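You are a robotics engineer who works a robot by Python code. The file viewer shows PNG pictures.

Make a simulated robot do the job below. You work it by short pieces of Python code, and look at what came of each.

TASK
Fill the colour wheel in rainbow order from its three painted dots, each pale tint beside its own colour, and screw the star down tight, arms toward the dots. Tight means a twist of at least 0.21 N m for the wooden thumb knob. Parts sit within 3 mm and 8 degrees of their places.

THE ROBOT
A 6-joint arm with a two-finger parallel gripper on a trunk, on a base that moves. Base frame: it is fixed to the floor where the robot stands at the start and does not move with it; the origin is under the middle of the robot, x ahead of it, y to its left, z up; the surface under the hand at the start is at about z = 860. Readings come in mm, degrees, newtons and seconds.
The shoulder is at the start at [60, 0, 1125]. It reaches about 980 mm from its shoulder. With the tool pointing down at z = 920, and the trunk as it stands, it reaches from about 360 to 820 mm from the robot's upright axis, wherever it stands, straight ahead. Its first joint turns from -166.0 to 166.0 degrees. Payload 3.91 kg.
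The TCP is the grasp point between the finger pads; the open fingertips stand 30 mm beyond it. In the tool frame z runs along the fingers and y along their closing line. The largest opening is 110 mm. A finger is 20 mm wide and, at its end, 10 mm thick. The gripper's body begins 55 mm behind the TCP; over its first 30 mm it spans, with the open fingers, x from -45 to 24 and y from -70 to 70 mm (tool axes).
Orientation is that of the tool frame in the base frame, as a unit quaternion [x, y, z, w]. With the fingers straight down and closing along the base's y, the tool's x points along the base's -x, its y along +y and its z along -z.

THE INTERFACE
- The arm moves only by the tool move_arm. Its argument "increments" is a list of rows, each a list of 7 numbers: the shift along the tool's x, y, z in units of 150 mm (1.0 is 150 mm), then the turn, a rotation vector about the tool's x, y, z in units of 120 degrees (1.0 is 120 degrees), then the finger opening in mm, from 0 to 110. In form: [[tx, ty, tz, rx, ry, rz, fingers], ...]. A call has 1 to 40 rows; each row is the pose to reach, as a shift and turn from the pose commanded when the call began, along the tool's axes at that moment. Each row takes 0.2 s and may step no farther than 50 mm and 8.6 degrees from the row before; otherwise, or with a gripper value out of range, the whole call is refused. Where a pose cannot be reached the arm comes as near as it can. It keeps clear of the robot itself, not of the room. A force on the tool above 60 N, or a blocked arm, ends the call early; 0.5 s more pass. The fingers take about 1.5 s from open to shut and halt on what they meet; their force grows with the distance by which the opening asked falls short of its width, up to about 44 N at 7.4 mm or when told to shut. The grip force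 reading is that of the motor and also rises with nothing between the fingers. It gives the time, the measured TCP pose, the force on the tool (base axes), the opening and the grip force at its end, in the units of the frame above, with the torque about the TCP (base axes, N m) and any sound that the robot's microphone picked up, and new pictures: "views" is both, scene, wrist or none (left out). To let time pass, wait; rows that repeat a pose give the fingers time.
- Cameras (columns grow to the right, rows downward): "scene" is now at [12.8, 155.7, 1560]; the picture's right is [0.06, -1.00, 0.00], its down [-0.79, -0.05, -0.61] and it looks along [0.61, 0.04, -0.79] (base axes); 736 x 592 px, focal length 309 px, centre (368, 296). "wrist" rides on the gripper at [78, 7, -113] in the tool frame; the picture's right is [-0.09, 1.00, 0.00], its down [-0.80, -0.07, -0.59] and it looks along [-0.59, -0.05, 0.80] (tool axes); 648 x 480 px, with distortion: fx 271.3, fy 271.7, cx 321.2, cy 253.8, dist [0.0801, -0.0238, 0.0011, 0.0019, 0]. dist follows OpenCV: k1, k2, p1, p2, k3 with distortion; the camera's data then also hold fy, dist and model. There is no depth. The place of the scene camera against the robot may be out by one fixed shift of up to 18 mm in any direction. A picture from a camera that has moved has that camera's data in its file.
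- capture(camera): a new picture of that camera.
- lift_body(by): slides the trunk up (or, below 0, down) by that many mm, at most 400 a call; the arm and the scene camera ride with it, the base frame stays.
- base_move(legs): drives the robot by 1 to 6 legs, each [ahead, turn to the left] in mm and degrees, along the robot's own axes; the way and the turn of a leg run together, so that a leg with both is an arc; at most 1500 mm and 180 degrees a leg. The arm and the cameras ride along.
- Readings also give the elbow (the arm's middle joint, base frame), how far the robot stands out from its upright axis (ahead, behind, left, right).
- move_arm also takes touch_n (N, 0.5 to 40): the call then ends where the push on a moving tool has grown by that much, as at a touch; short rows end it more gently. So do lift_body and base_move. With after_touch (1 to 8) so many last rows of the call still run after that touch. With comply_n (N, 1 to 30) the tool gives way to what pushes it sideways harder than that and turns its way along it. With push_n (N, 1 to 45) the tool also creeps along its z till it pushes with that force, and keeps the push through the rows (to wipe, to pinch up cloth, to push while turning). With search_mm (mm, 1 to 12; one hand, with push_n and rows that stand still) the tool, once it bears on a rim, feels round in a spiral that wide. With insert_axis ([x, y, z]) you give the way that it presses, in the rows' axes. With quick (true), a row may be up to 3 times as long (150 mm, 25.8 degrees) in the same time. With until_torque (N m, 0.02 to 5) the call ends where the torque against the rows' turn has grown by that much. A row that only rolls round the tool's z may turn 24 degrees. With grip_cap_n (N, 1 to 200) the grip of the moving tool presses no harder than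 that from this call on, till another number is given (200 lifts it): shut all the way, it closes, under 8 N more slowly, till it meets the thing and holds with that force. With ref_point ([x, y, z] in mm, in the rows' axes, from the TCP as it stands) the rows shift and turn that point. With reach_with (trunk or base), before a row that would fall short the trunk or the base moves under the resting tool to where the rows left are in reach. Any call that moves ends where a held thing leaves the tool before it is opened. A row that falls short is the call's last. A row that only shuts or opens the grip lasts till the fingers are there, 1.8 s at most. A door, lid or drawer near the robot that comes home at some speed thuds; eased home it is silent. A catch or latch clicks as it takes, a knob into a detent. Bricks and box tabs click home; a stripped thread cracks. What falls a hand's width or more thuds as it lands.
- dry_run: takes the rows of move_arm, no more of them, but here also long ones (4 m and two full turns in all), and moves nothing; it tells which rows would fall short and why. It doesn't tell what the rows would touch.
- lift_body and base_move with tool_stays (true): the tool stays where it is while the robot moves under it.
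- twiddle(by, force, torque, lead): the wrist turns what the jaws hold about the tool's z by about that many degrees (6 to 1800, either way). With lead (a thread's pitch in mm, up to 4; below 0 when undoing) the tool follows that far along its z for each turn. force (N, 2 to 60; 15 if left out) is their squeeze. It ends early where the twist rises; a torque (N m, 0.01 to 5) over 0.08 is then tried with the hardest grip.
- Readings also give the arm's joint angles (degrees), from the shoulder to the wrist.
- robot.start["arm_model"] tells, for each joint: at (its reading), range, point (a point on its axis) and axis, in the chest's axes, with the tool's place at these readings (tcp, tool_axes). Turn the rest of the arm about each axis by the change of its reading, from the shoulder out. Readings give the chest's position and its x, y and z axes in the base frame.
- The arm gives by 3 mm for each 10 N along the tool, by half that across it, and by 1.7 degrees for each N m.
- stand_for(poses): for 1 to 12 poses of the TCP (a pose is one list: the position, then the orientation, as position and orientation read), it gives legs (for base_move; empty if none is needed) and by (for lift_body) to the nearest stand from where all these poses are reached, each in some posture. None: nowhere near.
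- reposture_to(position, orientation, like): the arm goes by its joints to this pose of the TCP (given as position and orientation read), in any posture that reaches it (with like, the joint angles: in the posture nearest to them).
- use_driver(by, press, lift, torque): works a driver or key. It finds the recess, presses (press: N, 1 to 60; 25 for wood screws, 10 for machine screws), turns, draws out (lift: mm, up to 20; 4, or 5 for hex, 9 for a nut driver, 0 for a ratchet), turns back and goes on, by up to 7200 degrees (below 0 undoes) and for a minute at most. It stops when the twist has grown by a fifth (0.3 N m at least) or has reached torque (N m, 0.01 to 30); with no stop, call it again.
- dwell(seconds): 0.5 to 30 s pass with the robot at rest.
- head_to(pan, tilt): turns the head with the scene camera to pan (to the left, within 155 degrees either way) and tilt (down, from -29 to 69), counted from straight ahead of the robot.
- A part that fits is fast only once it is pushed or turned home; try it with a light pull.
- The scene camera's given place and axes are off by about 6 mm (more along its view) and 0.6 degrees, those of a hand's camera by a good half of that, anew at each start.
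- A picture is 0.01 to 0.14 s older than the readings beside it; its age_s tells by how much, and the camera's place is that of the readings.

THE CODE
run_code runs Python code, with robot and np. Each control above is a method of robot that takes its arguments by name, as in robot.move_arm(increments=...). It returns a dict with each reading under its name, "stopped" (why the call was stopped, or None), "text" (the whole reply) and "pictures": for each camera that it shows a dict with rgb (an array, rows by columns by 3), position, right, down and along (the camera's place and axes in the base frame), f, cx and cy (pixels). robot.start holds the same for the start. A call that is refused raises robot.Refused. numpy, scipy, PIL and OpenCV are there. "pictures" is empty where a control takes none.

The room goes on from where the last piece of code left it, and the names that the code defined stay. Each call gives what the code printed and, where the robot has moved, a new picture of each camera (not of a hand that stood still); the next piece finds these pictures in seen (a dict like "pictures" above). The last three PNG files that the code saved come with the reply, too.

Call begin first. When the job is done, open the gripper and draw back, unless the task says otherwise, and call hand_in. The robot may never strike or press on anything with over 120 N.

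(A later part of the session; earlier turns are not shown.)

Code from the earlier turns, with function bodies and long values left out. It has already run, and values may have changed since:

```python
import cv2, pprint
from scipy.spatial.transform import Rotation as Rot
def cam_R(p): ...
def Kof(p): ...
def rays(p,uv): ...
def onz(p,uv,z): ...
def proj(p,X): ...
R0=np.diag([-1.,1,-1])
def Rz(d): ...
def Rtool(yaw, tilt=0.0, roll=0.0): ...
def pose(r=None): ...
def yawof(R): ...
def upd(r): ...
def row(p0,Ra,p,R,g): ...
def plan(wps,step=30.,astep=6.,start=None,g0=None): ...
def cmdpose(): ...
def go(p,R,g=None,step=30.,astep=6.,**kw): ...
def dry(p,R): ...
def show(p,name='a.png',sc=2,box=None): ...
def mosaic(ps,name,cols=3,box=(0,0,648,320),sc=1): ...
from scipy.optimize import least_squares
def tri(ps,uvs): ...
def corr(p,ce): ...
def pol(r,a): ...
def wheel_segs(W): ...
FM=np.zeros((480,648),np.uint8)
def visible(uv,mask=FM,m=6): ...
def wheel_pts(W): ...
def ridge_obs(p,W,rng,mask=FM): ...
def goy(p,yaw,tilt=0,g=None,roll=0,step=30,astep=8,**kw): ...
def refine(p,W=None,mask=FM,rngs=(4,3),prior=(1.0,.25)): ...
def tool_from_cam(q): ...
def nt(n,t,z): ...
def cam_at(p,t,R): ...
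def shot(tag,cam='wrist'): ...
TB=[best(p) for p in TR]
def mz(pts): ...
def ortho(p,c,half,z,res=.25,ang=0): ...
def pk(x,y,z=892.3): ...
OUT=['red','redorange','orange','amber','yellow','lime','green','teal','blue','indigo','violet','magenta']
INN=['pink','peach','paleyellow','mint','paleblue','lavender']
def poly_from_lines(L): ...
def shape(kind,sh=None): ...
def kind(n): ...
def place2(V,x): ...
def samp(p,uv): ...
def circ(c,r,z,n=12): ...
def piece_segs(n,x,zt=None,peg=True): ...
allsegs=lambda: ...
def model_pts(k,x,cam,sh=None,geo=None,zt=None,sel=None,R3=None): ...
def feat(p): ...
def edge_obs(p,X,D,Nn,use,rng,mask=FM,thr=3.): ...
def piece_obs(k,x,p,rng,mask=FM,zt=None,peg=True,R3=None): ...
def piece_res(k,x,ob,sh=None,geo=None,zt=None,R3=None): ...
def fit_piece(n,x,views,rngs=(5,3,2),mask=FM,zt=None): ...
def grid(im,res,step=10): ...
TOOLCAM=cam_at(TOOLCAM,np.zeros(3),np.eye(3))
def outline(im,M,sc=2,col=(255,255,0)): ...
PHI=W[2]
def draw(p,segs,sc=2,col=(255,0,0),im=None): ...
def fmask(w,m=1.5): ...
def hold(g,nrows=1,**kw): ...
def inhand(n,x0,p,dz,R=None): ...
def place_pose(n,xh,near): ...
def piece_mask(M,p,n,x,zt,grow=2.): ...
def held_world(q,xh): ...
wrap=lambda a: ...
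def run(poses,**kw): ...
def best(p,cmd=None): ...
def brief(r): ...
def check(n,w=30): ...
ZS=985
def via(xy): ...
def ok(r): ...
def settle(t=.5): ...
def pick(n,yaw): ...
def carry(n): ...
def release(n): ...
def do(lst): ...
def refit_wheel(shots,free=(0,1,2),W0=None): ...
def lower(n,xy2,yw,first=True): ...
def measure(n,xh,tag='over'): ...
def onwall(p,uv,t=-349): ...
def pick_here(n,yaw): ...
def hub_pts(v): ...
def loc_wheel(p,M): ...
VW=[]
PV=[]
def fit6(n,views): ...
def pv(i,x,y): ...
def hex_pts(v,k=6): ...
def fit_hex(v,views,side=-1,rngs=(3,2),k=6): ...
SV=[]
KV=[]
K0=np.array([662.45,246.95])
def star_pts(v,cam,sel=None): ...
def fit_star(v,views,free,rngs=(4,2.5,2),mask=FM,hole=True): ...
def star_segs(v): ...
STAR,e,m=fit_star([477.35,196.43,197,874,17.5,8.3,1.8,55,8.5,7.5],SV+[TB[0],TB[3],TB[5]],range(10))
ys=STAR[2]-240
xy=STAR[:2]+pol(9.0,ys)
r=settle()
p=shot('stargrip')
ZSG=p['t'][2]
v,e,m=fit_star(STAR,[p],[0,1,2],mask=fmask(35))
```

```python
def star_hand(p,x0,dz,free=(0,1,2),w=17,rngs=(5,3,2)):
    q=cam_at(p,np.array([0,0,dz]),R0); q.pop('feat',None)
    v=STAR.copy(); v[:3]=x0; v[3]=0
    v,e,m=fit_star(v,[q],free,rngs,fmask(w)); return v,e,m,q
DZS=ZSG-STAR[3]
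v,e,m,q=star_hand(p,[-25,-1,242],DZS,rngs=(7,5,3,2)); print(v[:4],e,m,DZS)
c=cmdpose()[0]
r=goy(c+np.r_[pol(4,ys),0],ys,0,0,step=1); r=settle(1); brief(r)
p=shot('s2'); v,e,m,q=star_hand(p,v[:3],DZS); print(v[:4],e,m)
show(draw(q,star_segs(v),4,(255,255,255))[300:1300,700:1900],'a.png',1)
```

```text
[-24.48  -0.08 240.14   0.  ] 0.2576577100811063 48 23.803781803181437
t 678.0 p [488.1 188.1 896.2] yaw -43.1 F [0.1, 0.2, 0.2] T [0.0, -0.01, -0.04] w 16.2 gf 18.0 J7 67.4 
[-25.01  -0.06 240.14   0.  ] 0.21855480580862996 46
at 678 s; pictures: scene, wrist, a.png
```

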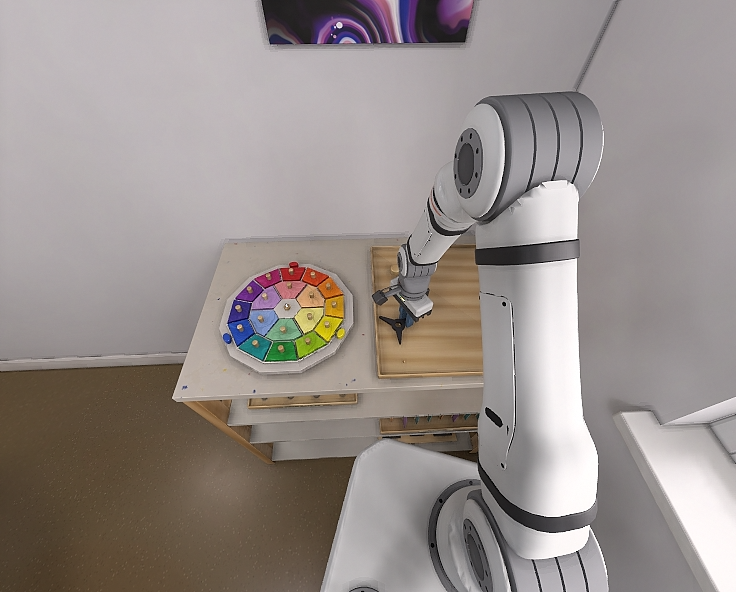

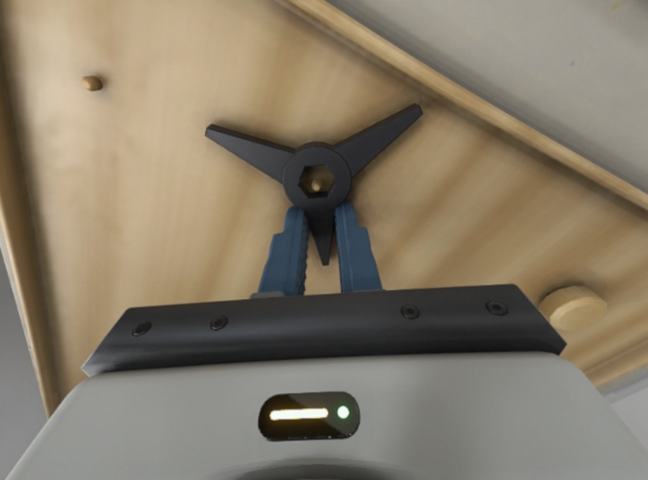

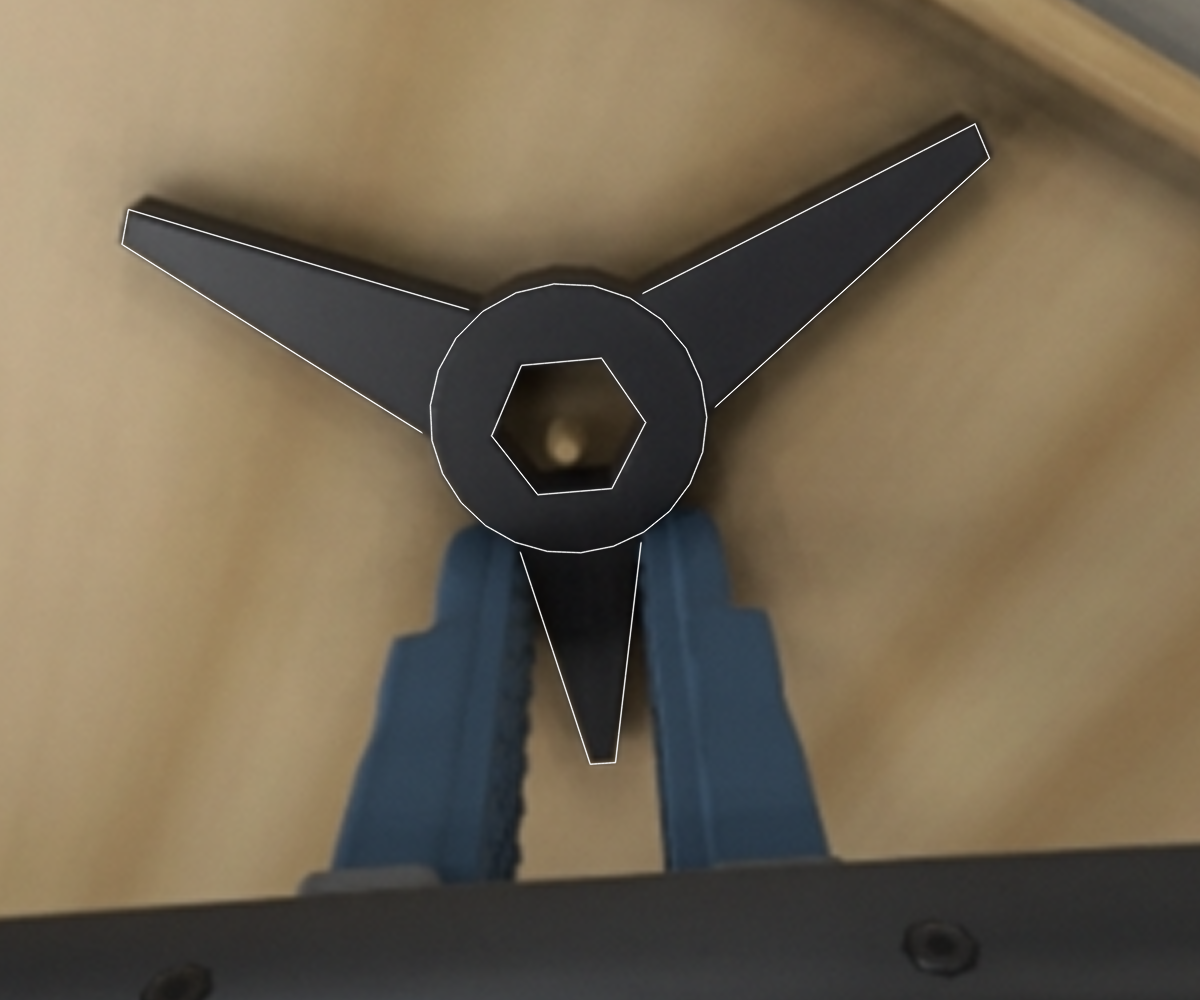

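```python
c=cmdpose()[0]
r=goy(c+np.r_[pol(2,ys),3.5],ys,0,0,step=1); r=settle(1); brief(r)
p=shot('s3'); v,e,m,q=star_hand(p,v[:3],DZS); print(v[:4],e,m)
r=settle(6); brief(r)
p=shot('s4'); v,e,m,q=star_hand(p,v[:3],DZS); print(v[:4],e,m)
print(star_hand(p,v[:3],DZS,free=(0,1,2,3))[:3])
show(draw(q,star_segs(v),4,(255,255,255))[300:1300,700:1900],'a.png',1)
```

```text
t 680.1 p [489.5 186.6 899.3] yaw -43.1 F [0.6, -0.6, -0.5] T [0.05, 0.0, 0.01] w 16.2 gf 18.0 J7 67.3 
[-25.    -0.03 240.18   0.  ] 0.19633950263302175 48
t 686.1 p [489.5 186.6 899.3] yaw -43.1 F [0.1, 0.5, -0.2] T [-0.02, 0.01, 0.02] w 16.2 gf 17.7 J7 67.3 
[-25.02  -0.04 240.16   0.  ] 0.20825964833538999 48
(array([-25.34,   0.02, 240.15,   0.81,  17.85,   8.44,   2.32,  55.75,   8.68,   6.97]), np.float64(0.13212088715302722), 48)
at 686 s; pictures: scene, wrist, a.png
```

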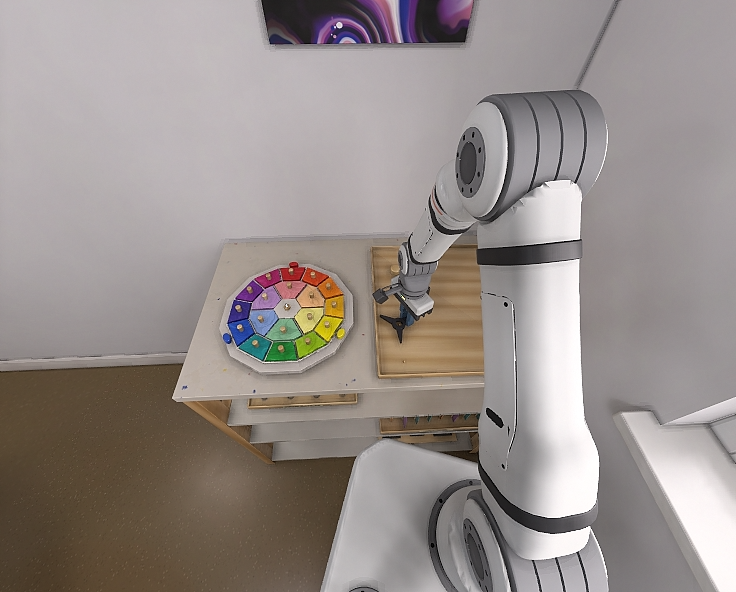

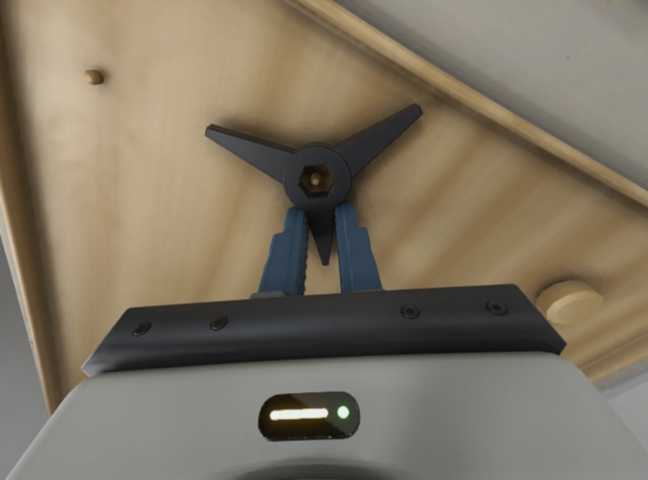

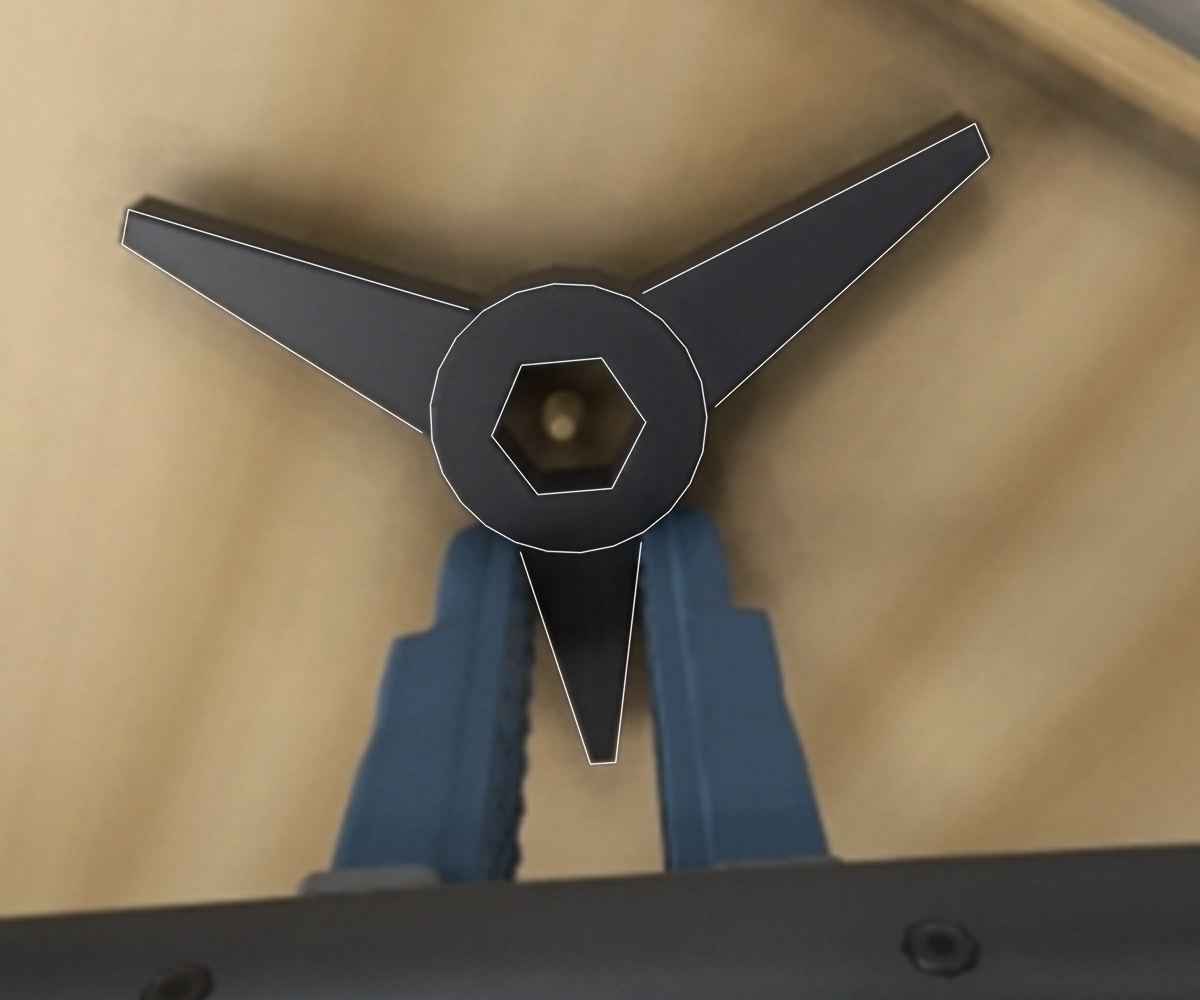

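```python
DZS=23.1; POST=np.array([431.75,501.3])
c=cmdpose()[0]
ok(goy(c+[0,0,12],ys,0,0,step=3,touch_n=4)); ok(goy(np.r_[c[:2],965],ys,0,0,step=12))
v,e,m,q=star_hand(shot('s5'),v[:3],DZS); print(v[:4],e,m)
yw=PHI-(v[2]-240); xy2=POST-Rz(yw)[:2,:2]@v[:2]
ok(goy(np.r_[xy2,965],yw,0,0,step=18,astep=5)); ok(goy(np.r_[xy2,946],yw,0,0,step=6)); brief(settle())
def post_segs(c=POST):
    S=[]
    for z in (889,896.8):
        Q=[np.r_[c+pol(7.9/.866,PHI+30+60*k),z] for k in range(7)]; S+=list(zip(Q[:-1],Q[1:]))
    return S+circ(c,2,910.3)
def hub_segs(c=POST):
    Q=[np.r_[c+pol(31.77/.866,PHI+30+60*k),889] for k in range(7)]; return list(zip(Q[:-1],Q[1:]))
FIT6={n:fit6(n,VW+PV)[0] for n in OUT+INN}
def loc_pieces(p,M):
    t0,Rt=p['t'],p['Rt']; d=np.zeros(6)
    mk=lambda d:cam_at(p,t0+d[:3],Rot.from_rotvec(d[3:],degrees=True).as_matrix()@Rt)
    for rng in (3,2):
        q=mk(d); XS=[];US=[];NS=[]
        for n,v in FIT6.items():
            X,D,Nn,sel=model_pts(kind(n),v[:3],q['position'],zt=v[3],R3=Rot.from_rotvec([v[4],v[5],0],degrees=True).as_matrix())
            c=(X-q['position'])@cam_R(q); fr=(c[:,2]>20)&(np.linalg.norm(c[:,:2],axis=1)<1.5*c[:,2])
            if not fr.any(): continue
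            i,u,nn=edge_obs(q,X[fr],D[fr],Nn[fr],((sel==0)|(sel==2))[fr],rng,M); XS.append(X[fr][i]);US.append(u);NS.append(nn)
        X,U,NN=map(np.concatenate,(XS,US,NS))
        o=least_squares(lambda x:np.r_[((proj(mk(x),X)-U)*NN).sum(1),x[:3]/.6,x[3:]/.15],d,loss='soft_l1',f_scale=.5); d=o.x
    return mk(d),d,np.median(np.abs(o.fun)),len(X)
def star_measure(v):
    p=shot('starover'); v,e,m,qh=star_hand(p,v[:3],DZS)
    M=fmask(17); cv2.circle(M,(318,176),40,1,-1)
    for k in range(3):
        cv2.line(M,(318,176),tuple(proj(qh,np.r_[v[:2]+pol(57,v[2]+120*k),0])[0].astype(int).tolist()),1,30)
    q,d,e2,m2=loc_pieces(p,M)
    out=[]
    for qq in (p,q):
        c=qq['t']+qq['Rt']@R0.T@np.r_[v[:2],-DZS]; out.append(np.r_[c[:2]-POST,wrap(yawof(qq['Rt'])+v[2]-240-PHI),c[2]])
    print('hand',v[:3],'(%.2f,%d)'%(e,m),'d',d,'(%.2f,%d)'%(e2,m2),'\n err robot',out[0],'err vision',out[1])
    im=draw(q,post_segs()+hub_segs(),8,(255,0,0)); draw(qh,star_segs(v),8,(255,255,255),im)
    raw=cv2.resize(p['rgb'],None,fx=8,fy=8,interpolation=cv2.INTER_CUBIC)
    show(np.hstack([im[950:1850,2100:3000],raw[950:1850,2100:3000]]),'a.png',1)
    return v,out
v,out=star_measure(v)
```

```text
[-25.37   0.02 240.17   0.  ] 0.10656962684787372 50
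t 694.7 p [455.5 508.5 946.1] yaw 17.9 F [0.0, 0.5, 0.1] T [0.0, -0.01, 0.02] w 16.4 gf 17.9 J7 33.8 
hand [-25.36   0.03 240.15] (0.11,48) d [-0.29 -0.05  0.14 -0.06  0.09 -0.02] (0.32,198) 
 err robot [ -0.2   -0.25   0.11 922.79] err vision [ -0.53  -0.32   0.1  922.98]
at 695 s; pictures: scene, wrist, a.png
```

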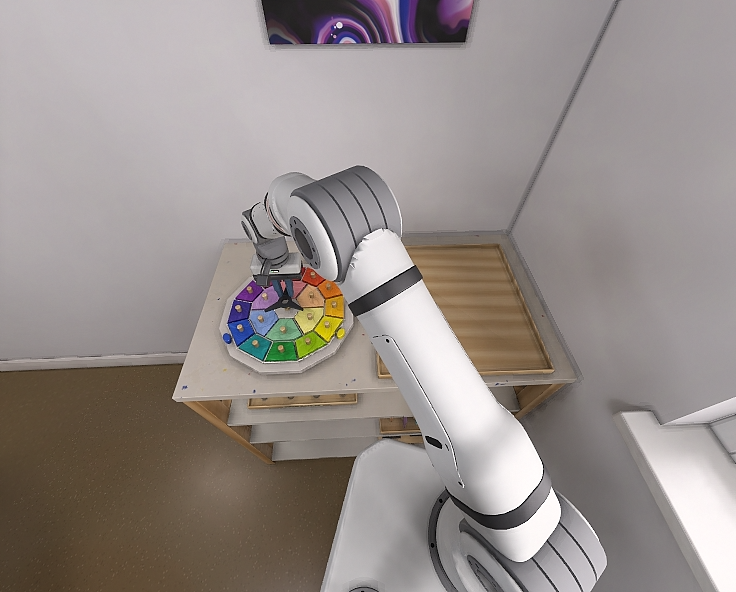

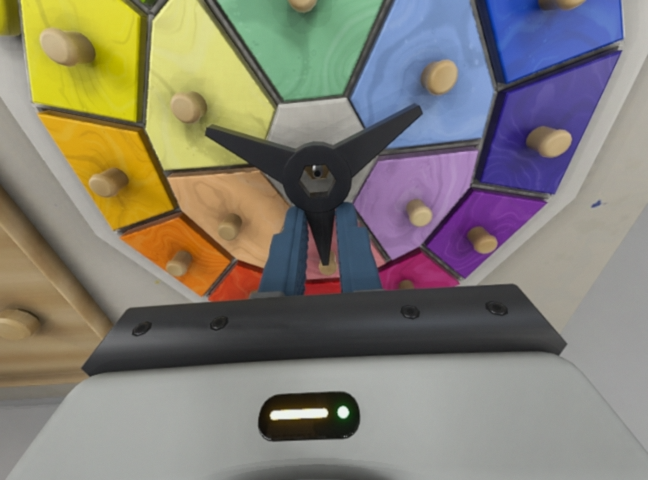

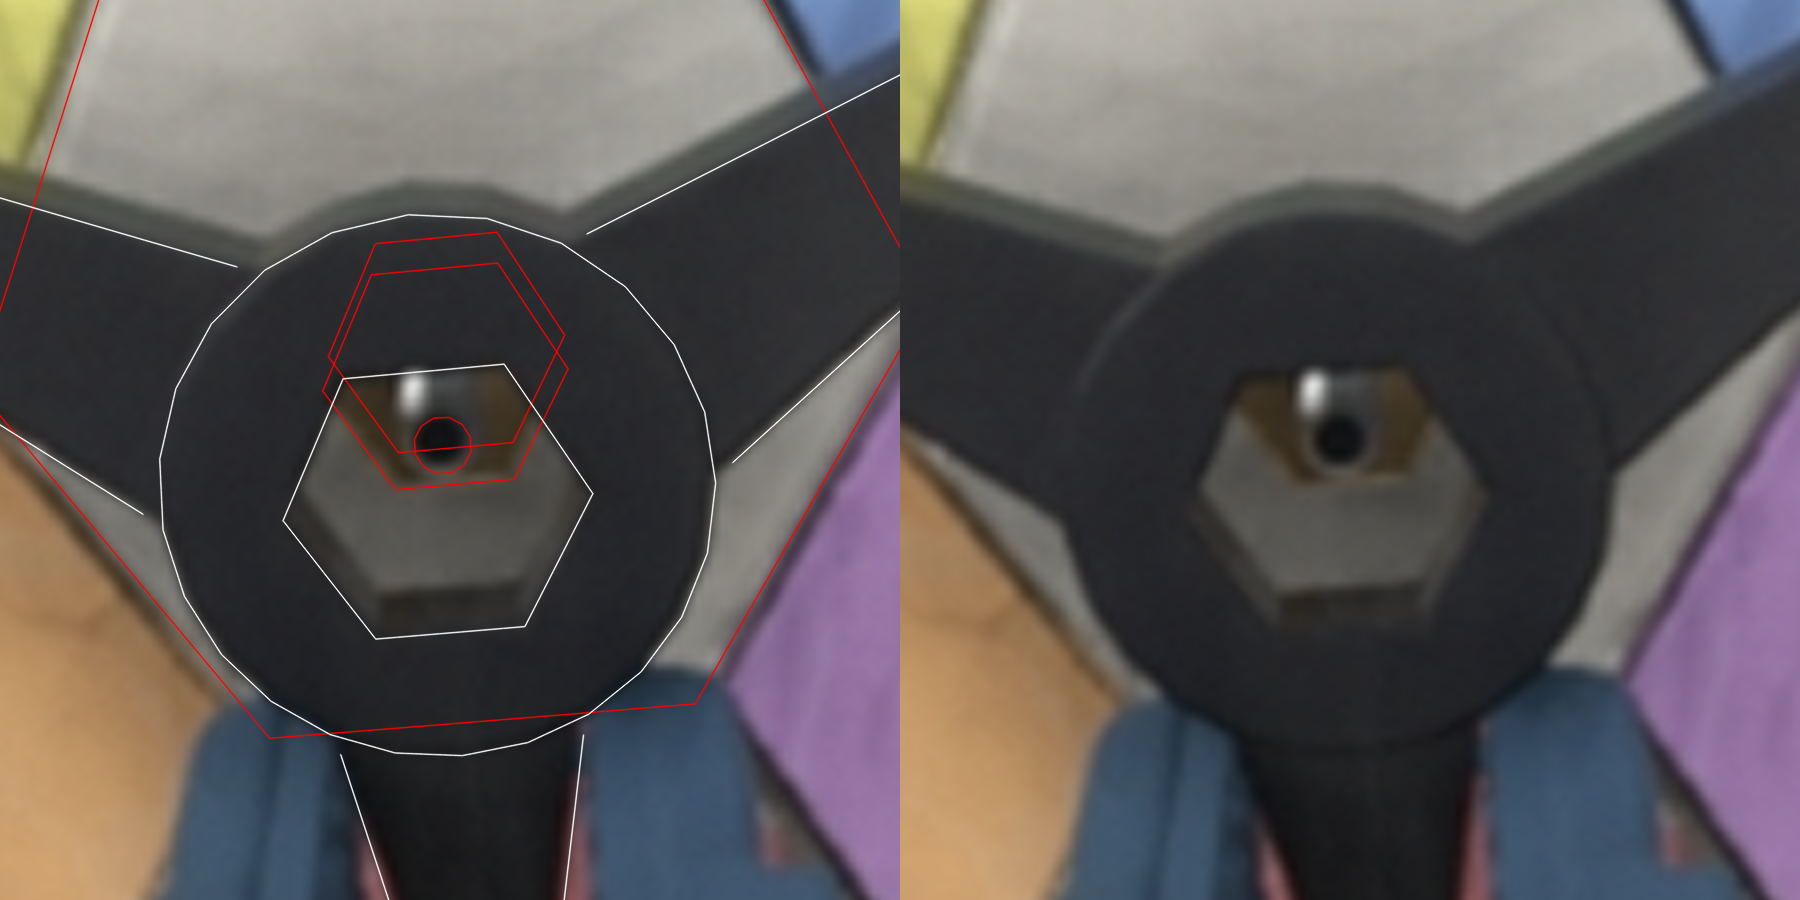

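```python
xy2=cmdpose()[0][:2]+[.4,.3]
ok(goy(np.r_[xy2,929.5],yw,0,0,step=2,touch_n=3)); brief(settle())
v,out=star_measure(v)
```

```text
t 697.3 p [457.1 509.2 930. ] yaw 17.9 F [-0.1, -0.3, -0.1] T [0.01, -0.02, -0.01] w 16.4 gf 18.1 J7 33.8 
hand [-25.37   0.04 240.14] (0.10,49) d [-0.37  0.45  0.21 -0.06  0.12 -0.01] (0.38,183) 
 err robot [  0.93  -0.07   0.11 906.51] err vision [  0.51   0.36   0.1  906.78]
at 697 s; pictures: scene, wrist, a.png
```

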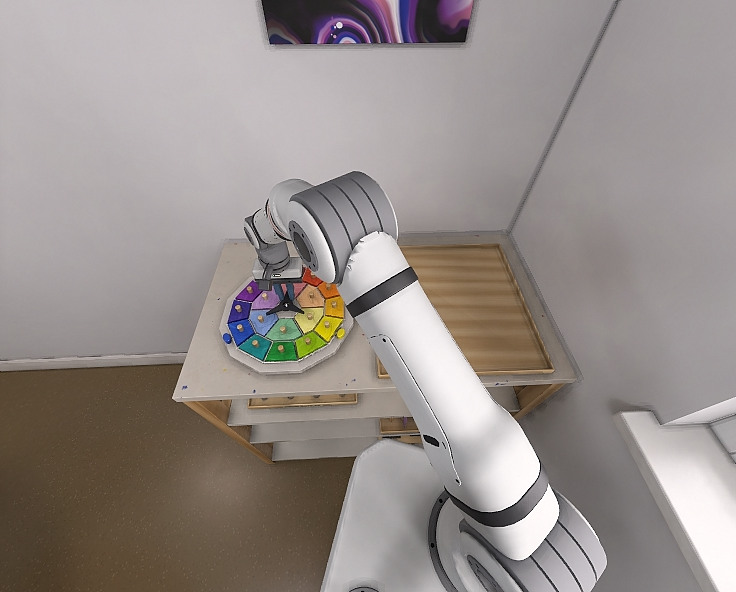

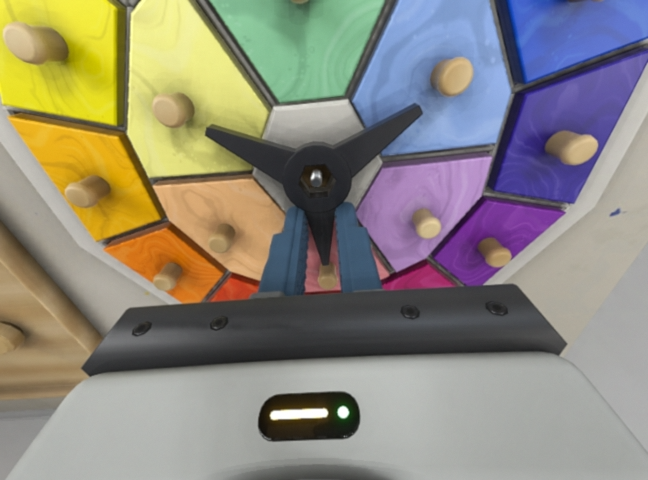

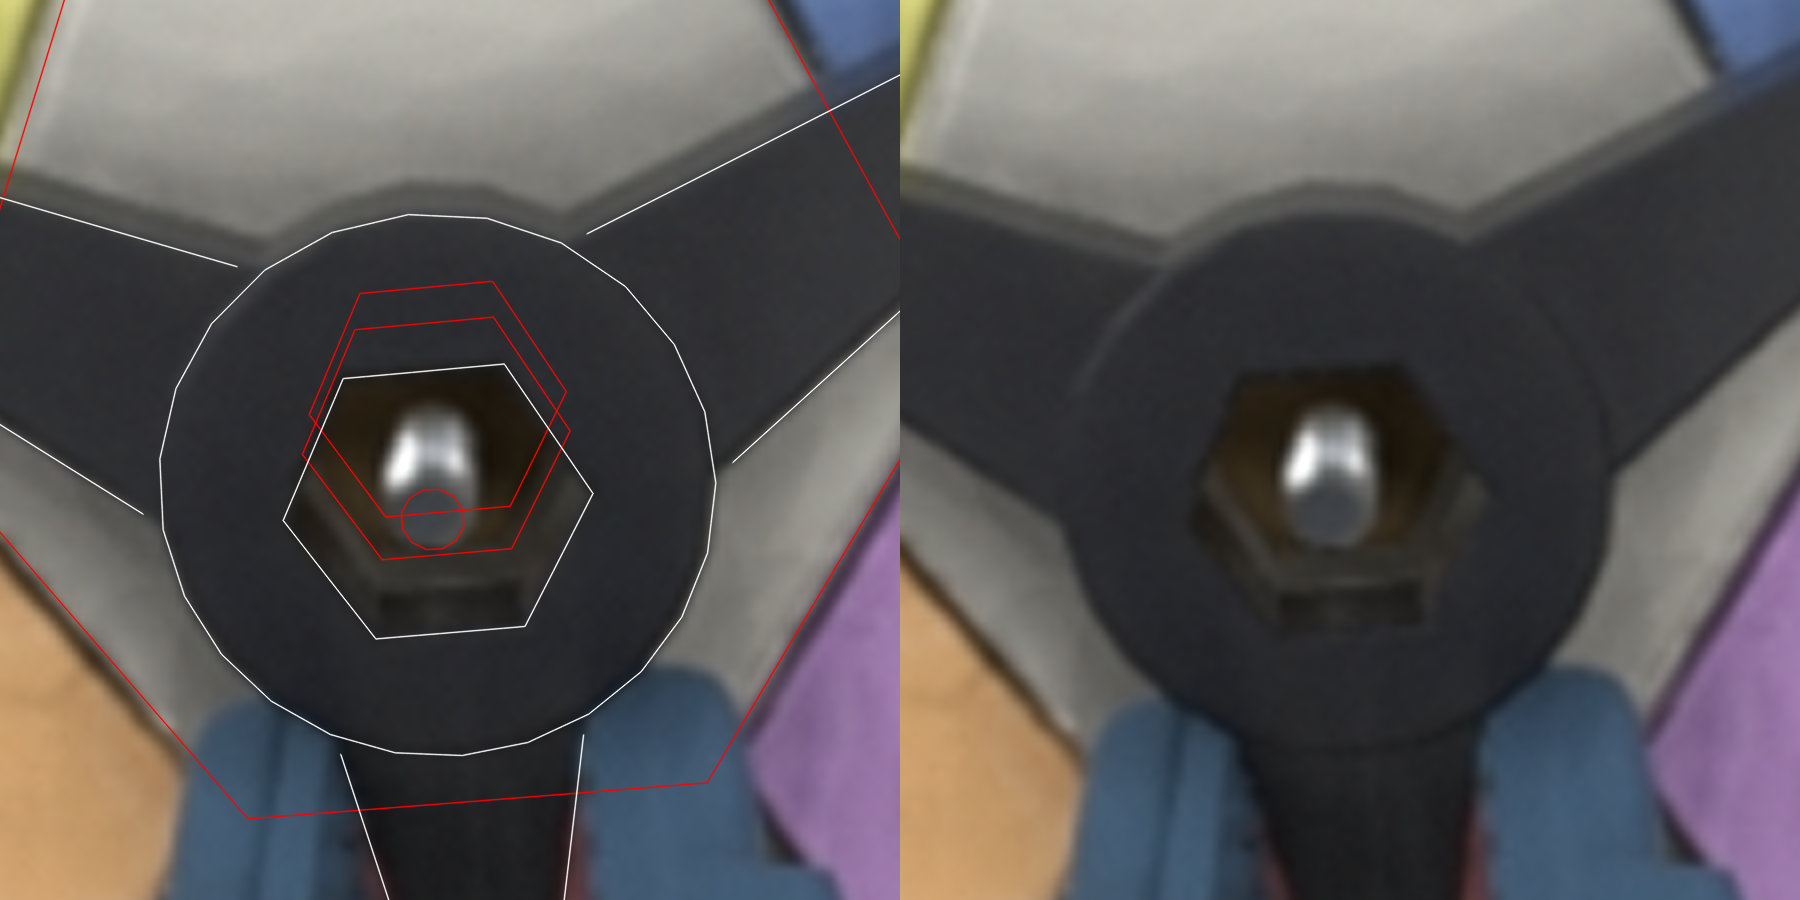

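```python
xy2=cmdpose()[0][:2]+[-.55,-.3]
ok(goy(np.r_[xy2,929],yw,0,0,step=1))
r=goy(np.r_[xy2,915],yw,0,0,step=.7,touch_n=3); brief(r); brief(settle(1))
v,out=star_measure(v)
```

```text
t 701.3 p [455.1 508.9 921.8] yaw 17.8 F [-1.3, -0.4, 0.4] T [-0.03, 0.01, 0.0] w 16.4 gf 17.4 J7 34.1 stopped in row 15: the force on the tool changed by as much as was ask
t 702.3 p [455.1 508.9 921.8] yaw 17.8 F [0.0, -0.5, 0.0] T [-0.02, 0.02, -0.02] w 16.4 gf 17.7 J7 34.2 
hand [-25.32  -0.   240.13] (0.08,42) d [-0.33 -0.02 -0.42 -0.09  0.04  0.02] (0.44,161) 
 err robot [ -0.    -0.02   0.07 898.59] err vision [ -0.34  -0.09   0.09 898.2 ]
at 702 s; pictures: scene, wrist, a.png
```

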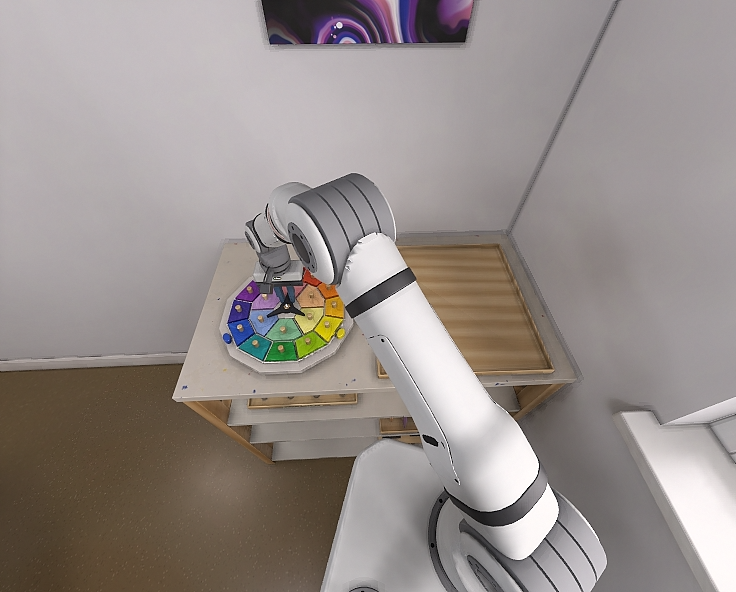

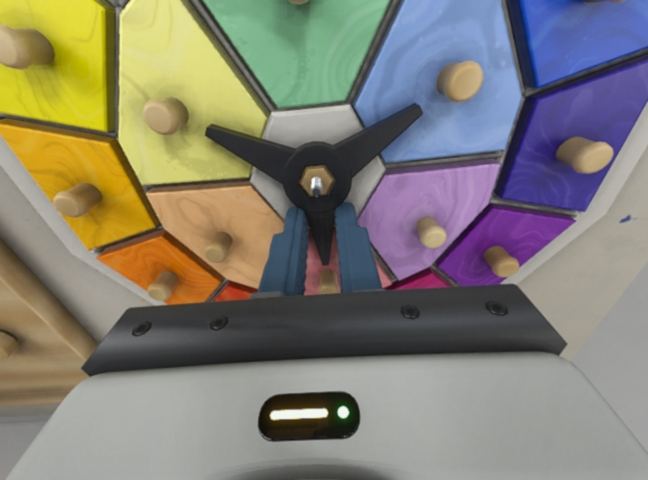

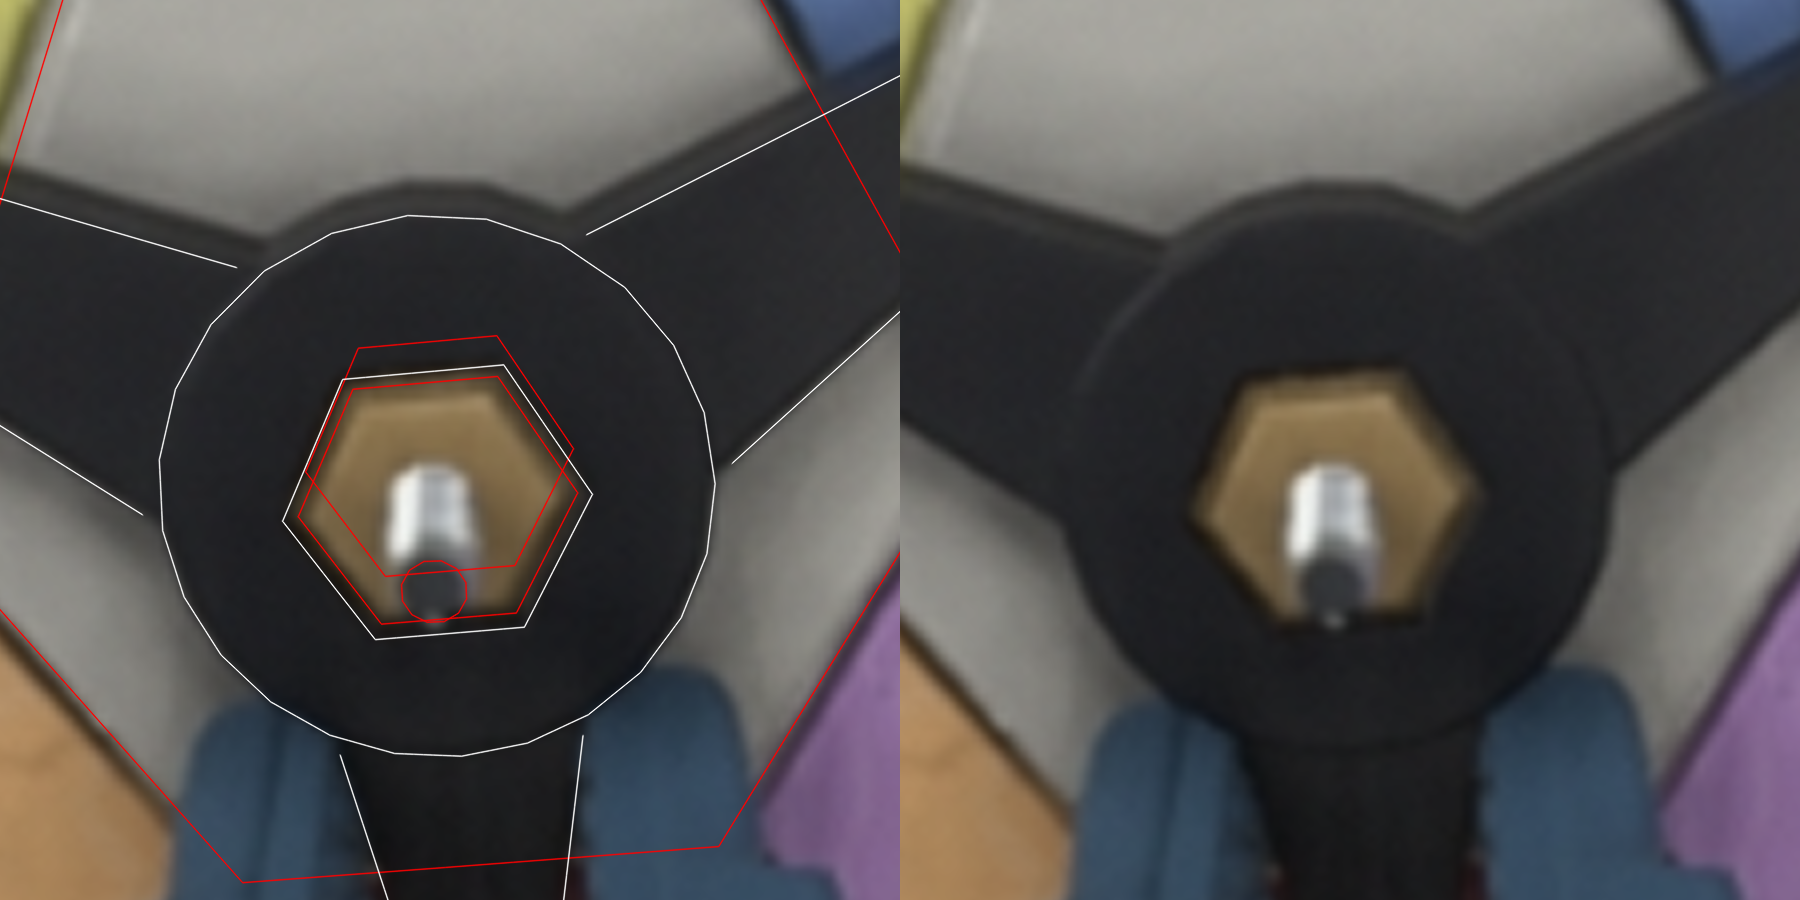

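```python
r=goy(np.r_[xy2,916],yw,0,0,step=.5,touch_n=5); brief(r); brief(settle(1))
v,out=star_measure(v)
r=hold(28,1); brief(r)
ok(goy(np.r_[cmdpose()[0][:2],950],yw,0,28,step=5)); ok(goy(np.r_[cmdpose()[0][:2],960],yw,0,80,step=5)); settle()
SW=[shot('starplaced')]
for yaw in (100,-60):
    ok(goy(np.r_[POST+pol(5,yaw),950],yaw,0,110)); settle(); SW.append(shot('starplaced'))
v=STAR.copy(); v[:4]=[*POST,PHI,898]
SP,e,m=fit_star(v,SW[1:]+SW[:1],[0,1,2,3],mask=fmask(110)|fmask(80),hole=False); print(SP,e,m)
mosaic([draw(p,star_segs(SP),3,(255,255,255))[200:900,600:1350] for p in SW],'b.png',3,(0,0,750,700),.85)
```

```text
t 703.9 p [454.9 508.8 921.8] yaw 18.1 F [0.7, -0.1, 0.8] T [0.01, 0.02, 0.0] w 16.4 gf 17.9 J7 34.2 stopped in row 6: the force on the tool changed by as much as was aske
t 704.9 p [454.9 508.8 921.8] yaw 18.1 F [0.2, 0.1, 1.2] T [-0.04, 0.03, 0.0] w 16.4 gf 17.8 J7 34.2 
hand [-25.3    0.   240.14] (0.09,43) d [-0.44 -0.08 -0.4  -0.05  0.04 -0.07] (0.42,162) 
 err robot [ -0.07  -0.11   0.18 898.59] err vision [ -0.53  -0.19   0.11 898.22]
t 705.7 p [455.  508.8 921.4] yaw 17.8 F [-0.3, -0.3, 0.2] T [0.0, -0.03, -0.01] w 28.3 gf 0.1 J7 34.2 
[431.12 501.13  18.05 898.67  17.85   8.44   2.32  55.75   8.68   6.97] 0.1942841901262976 119
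at 717 s; pictures: scene, wrist, a.png, b.png
```

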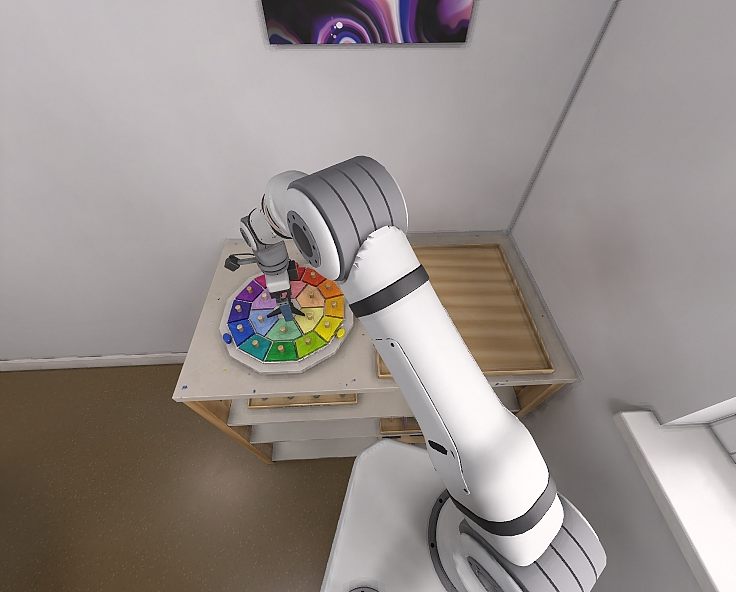

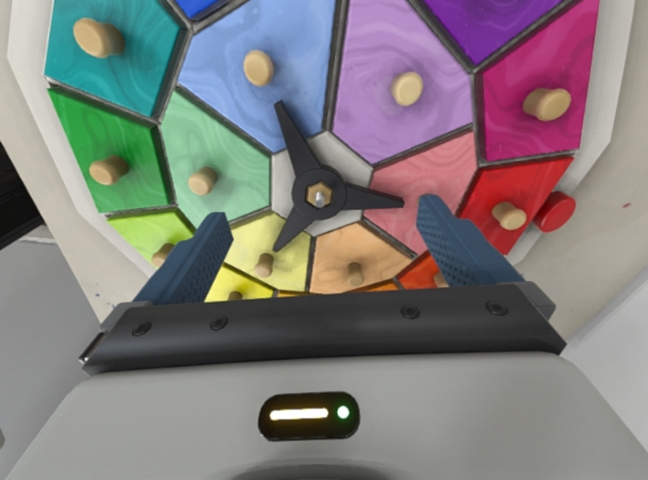

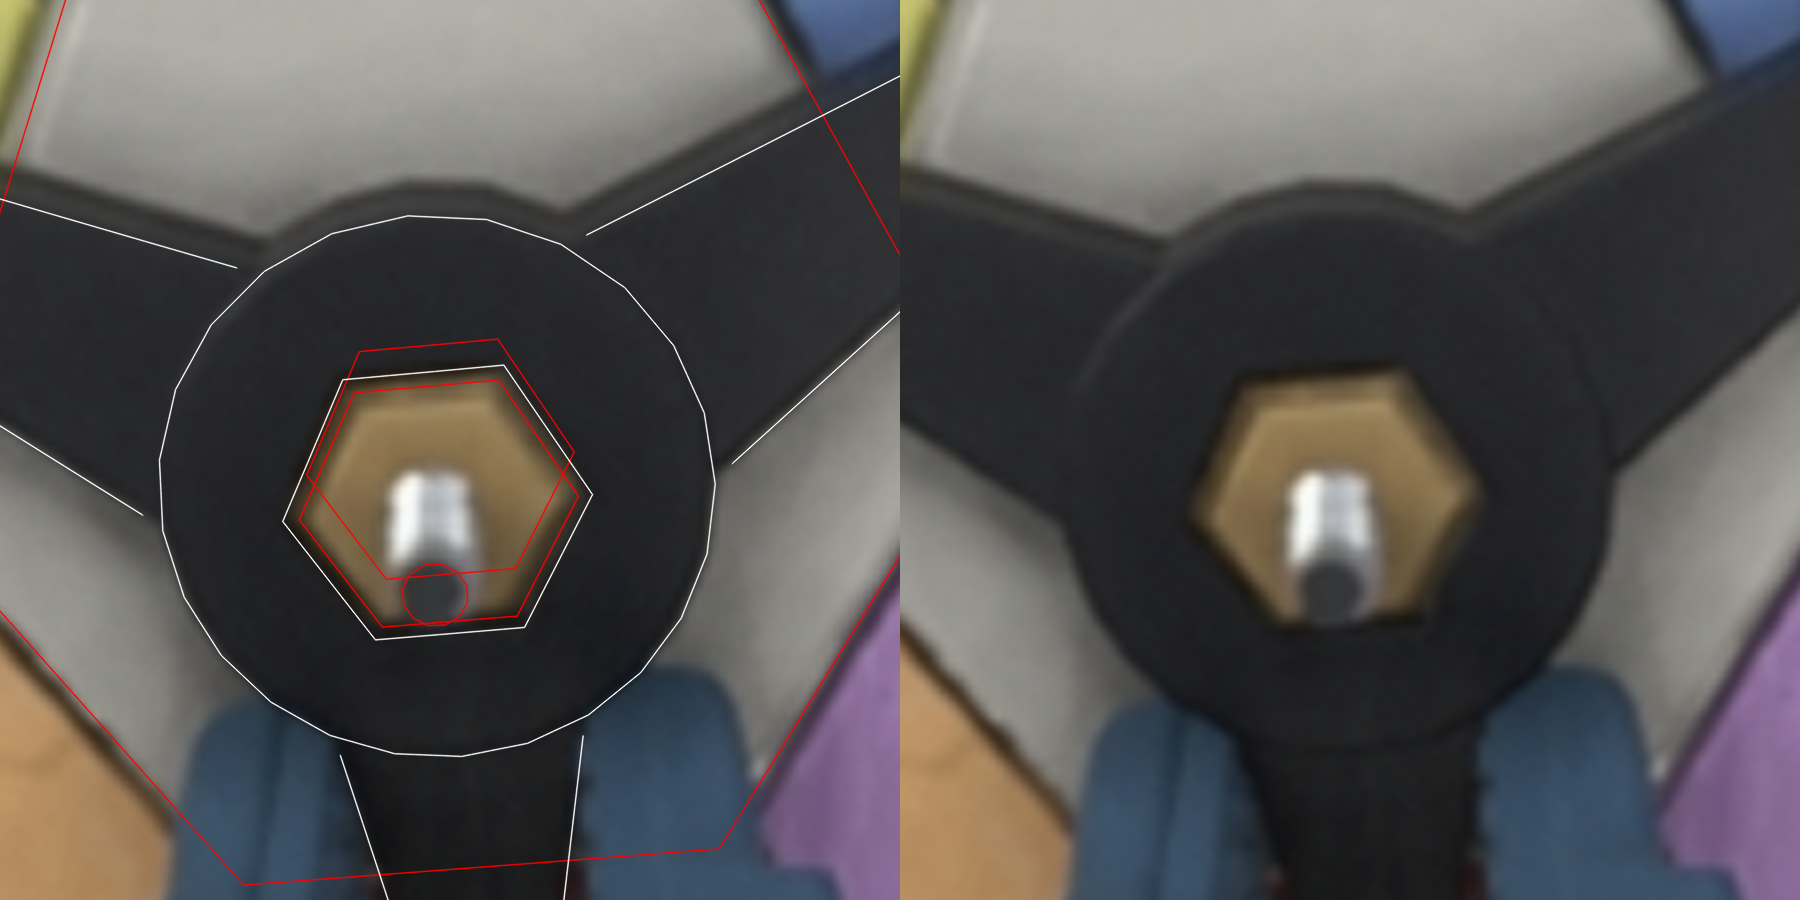

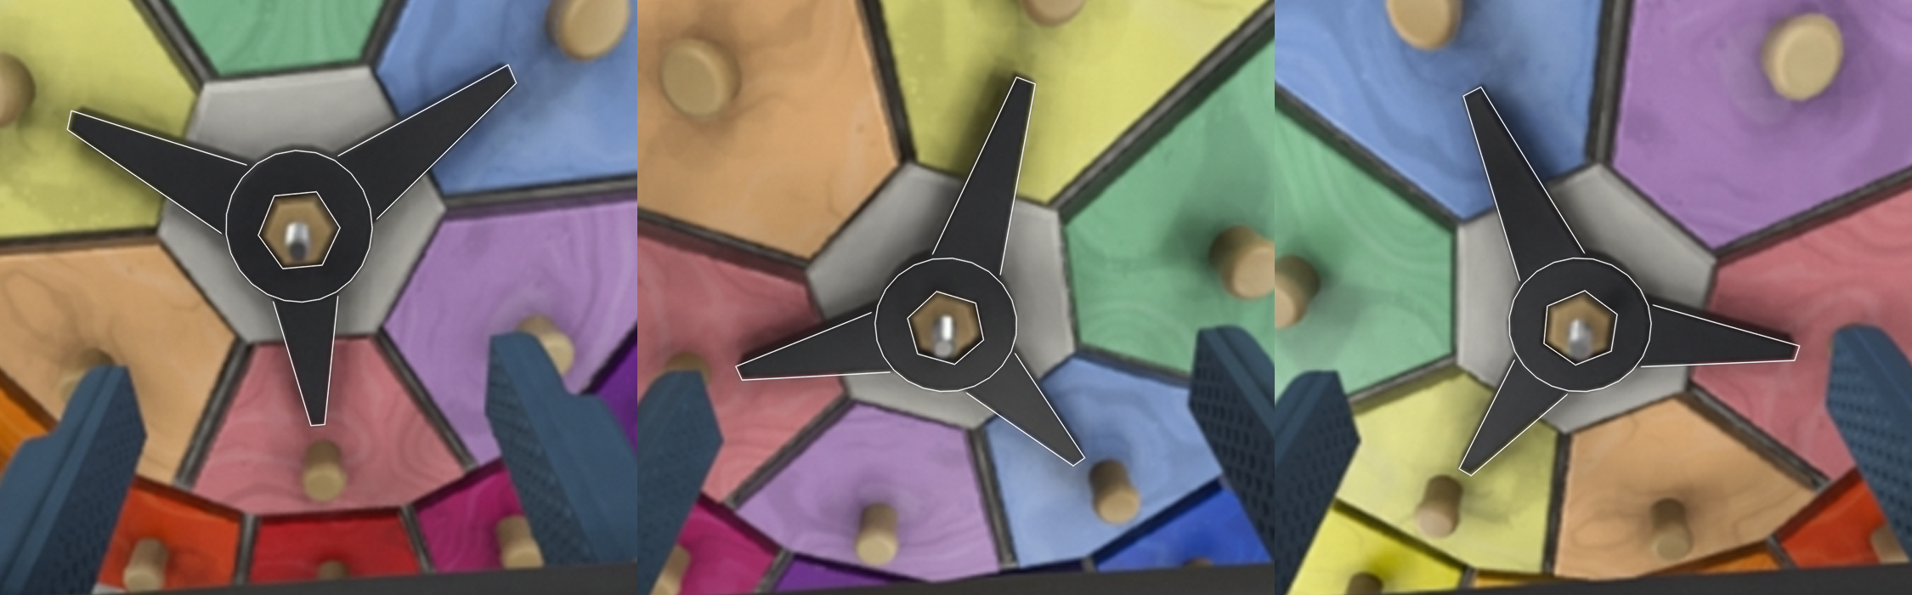

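```python
ok(goy(np.r_[POST,ZS],-60,0,110)); ok(goy(np.r_[K0,ZS],0,0,110))
KV=[]
for (yaw,z,f) in [(-30,925,30),(30,925,30),(95,925,20)]:
    ok(goy(np.r_[K0+pol(f,yaw),z],yaw,0,110,step=15)); settle(); KV.append(shot('knob'))
ok(goy(np.r_[K0,950],95,0,110))
mosaic([grid(ortho(p,K0,30,880,.1,0),.1,5) for p in KV],'a.png',3,(0,0,600,600))
```

```text
at 728 s; pictures: scene, wrist, a.png
```

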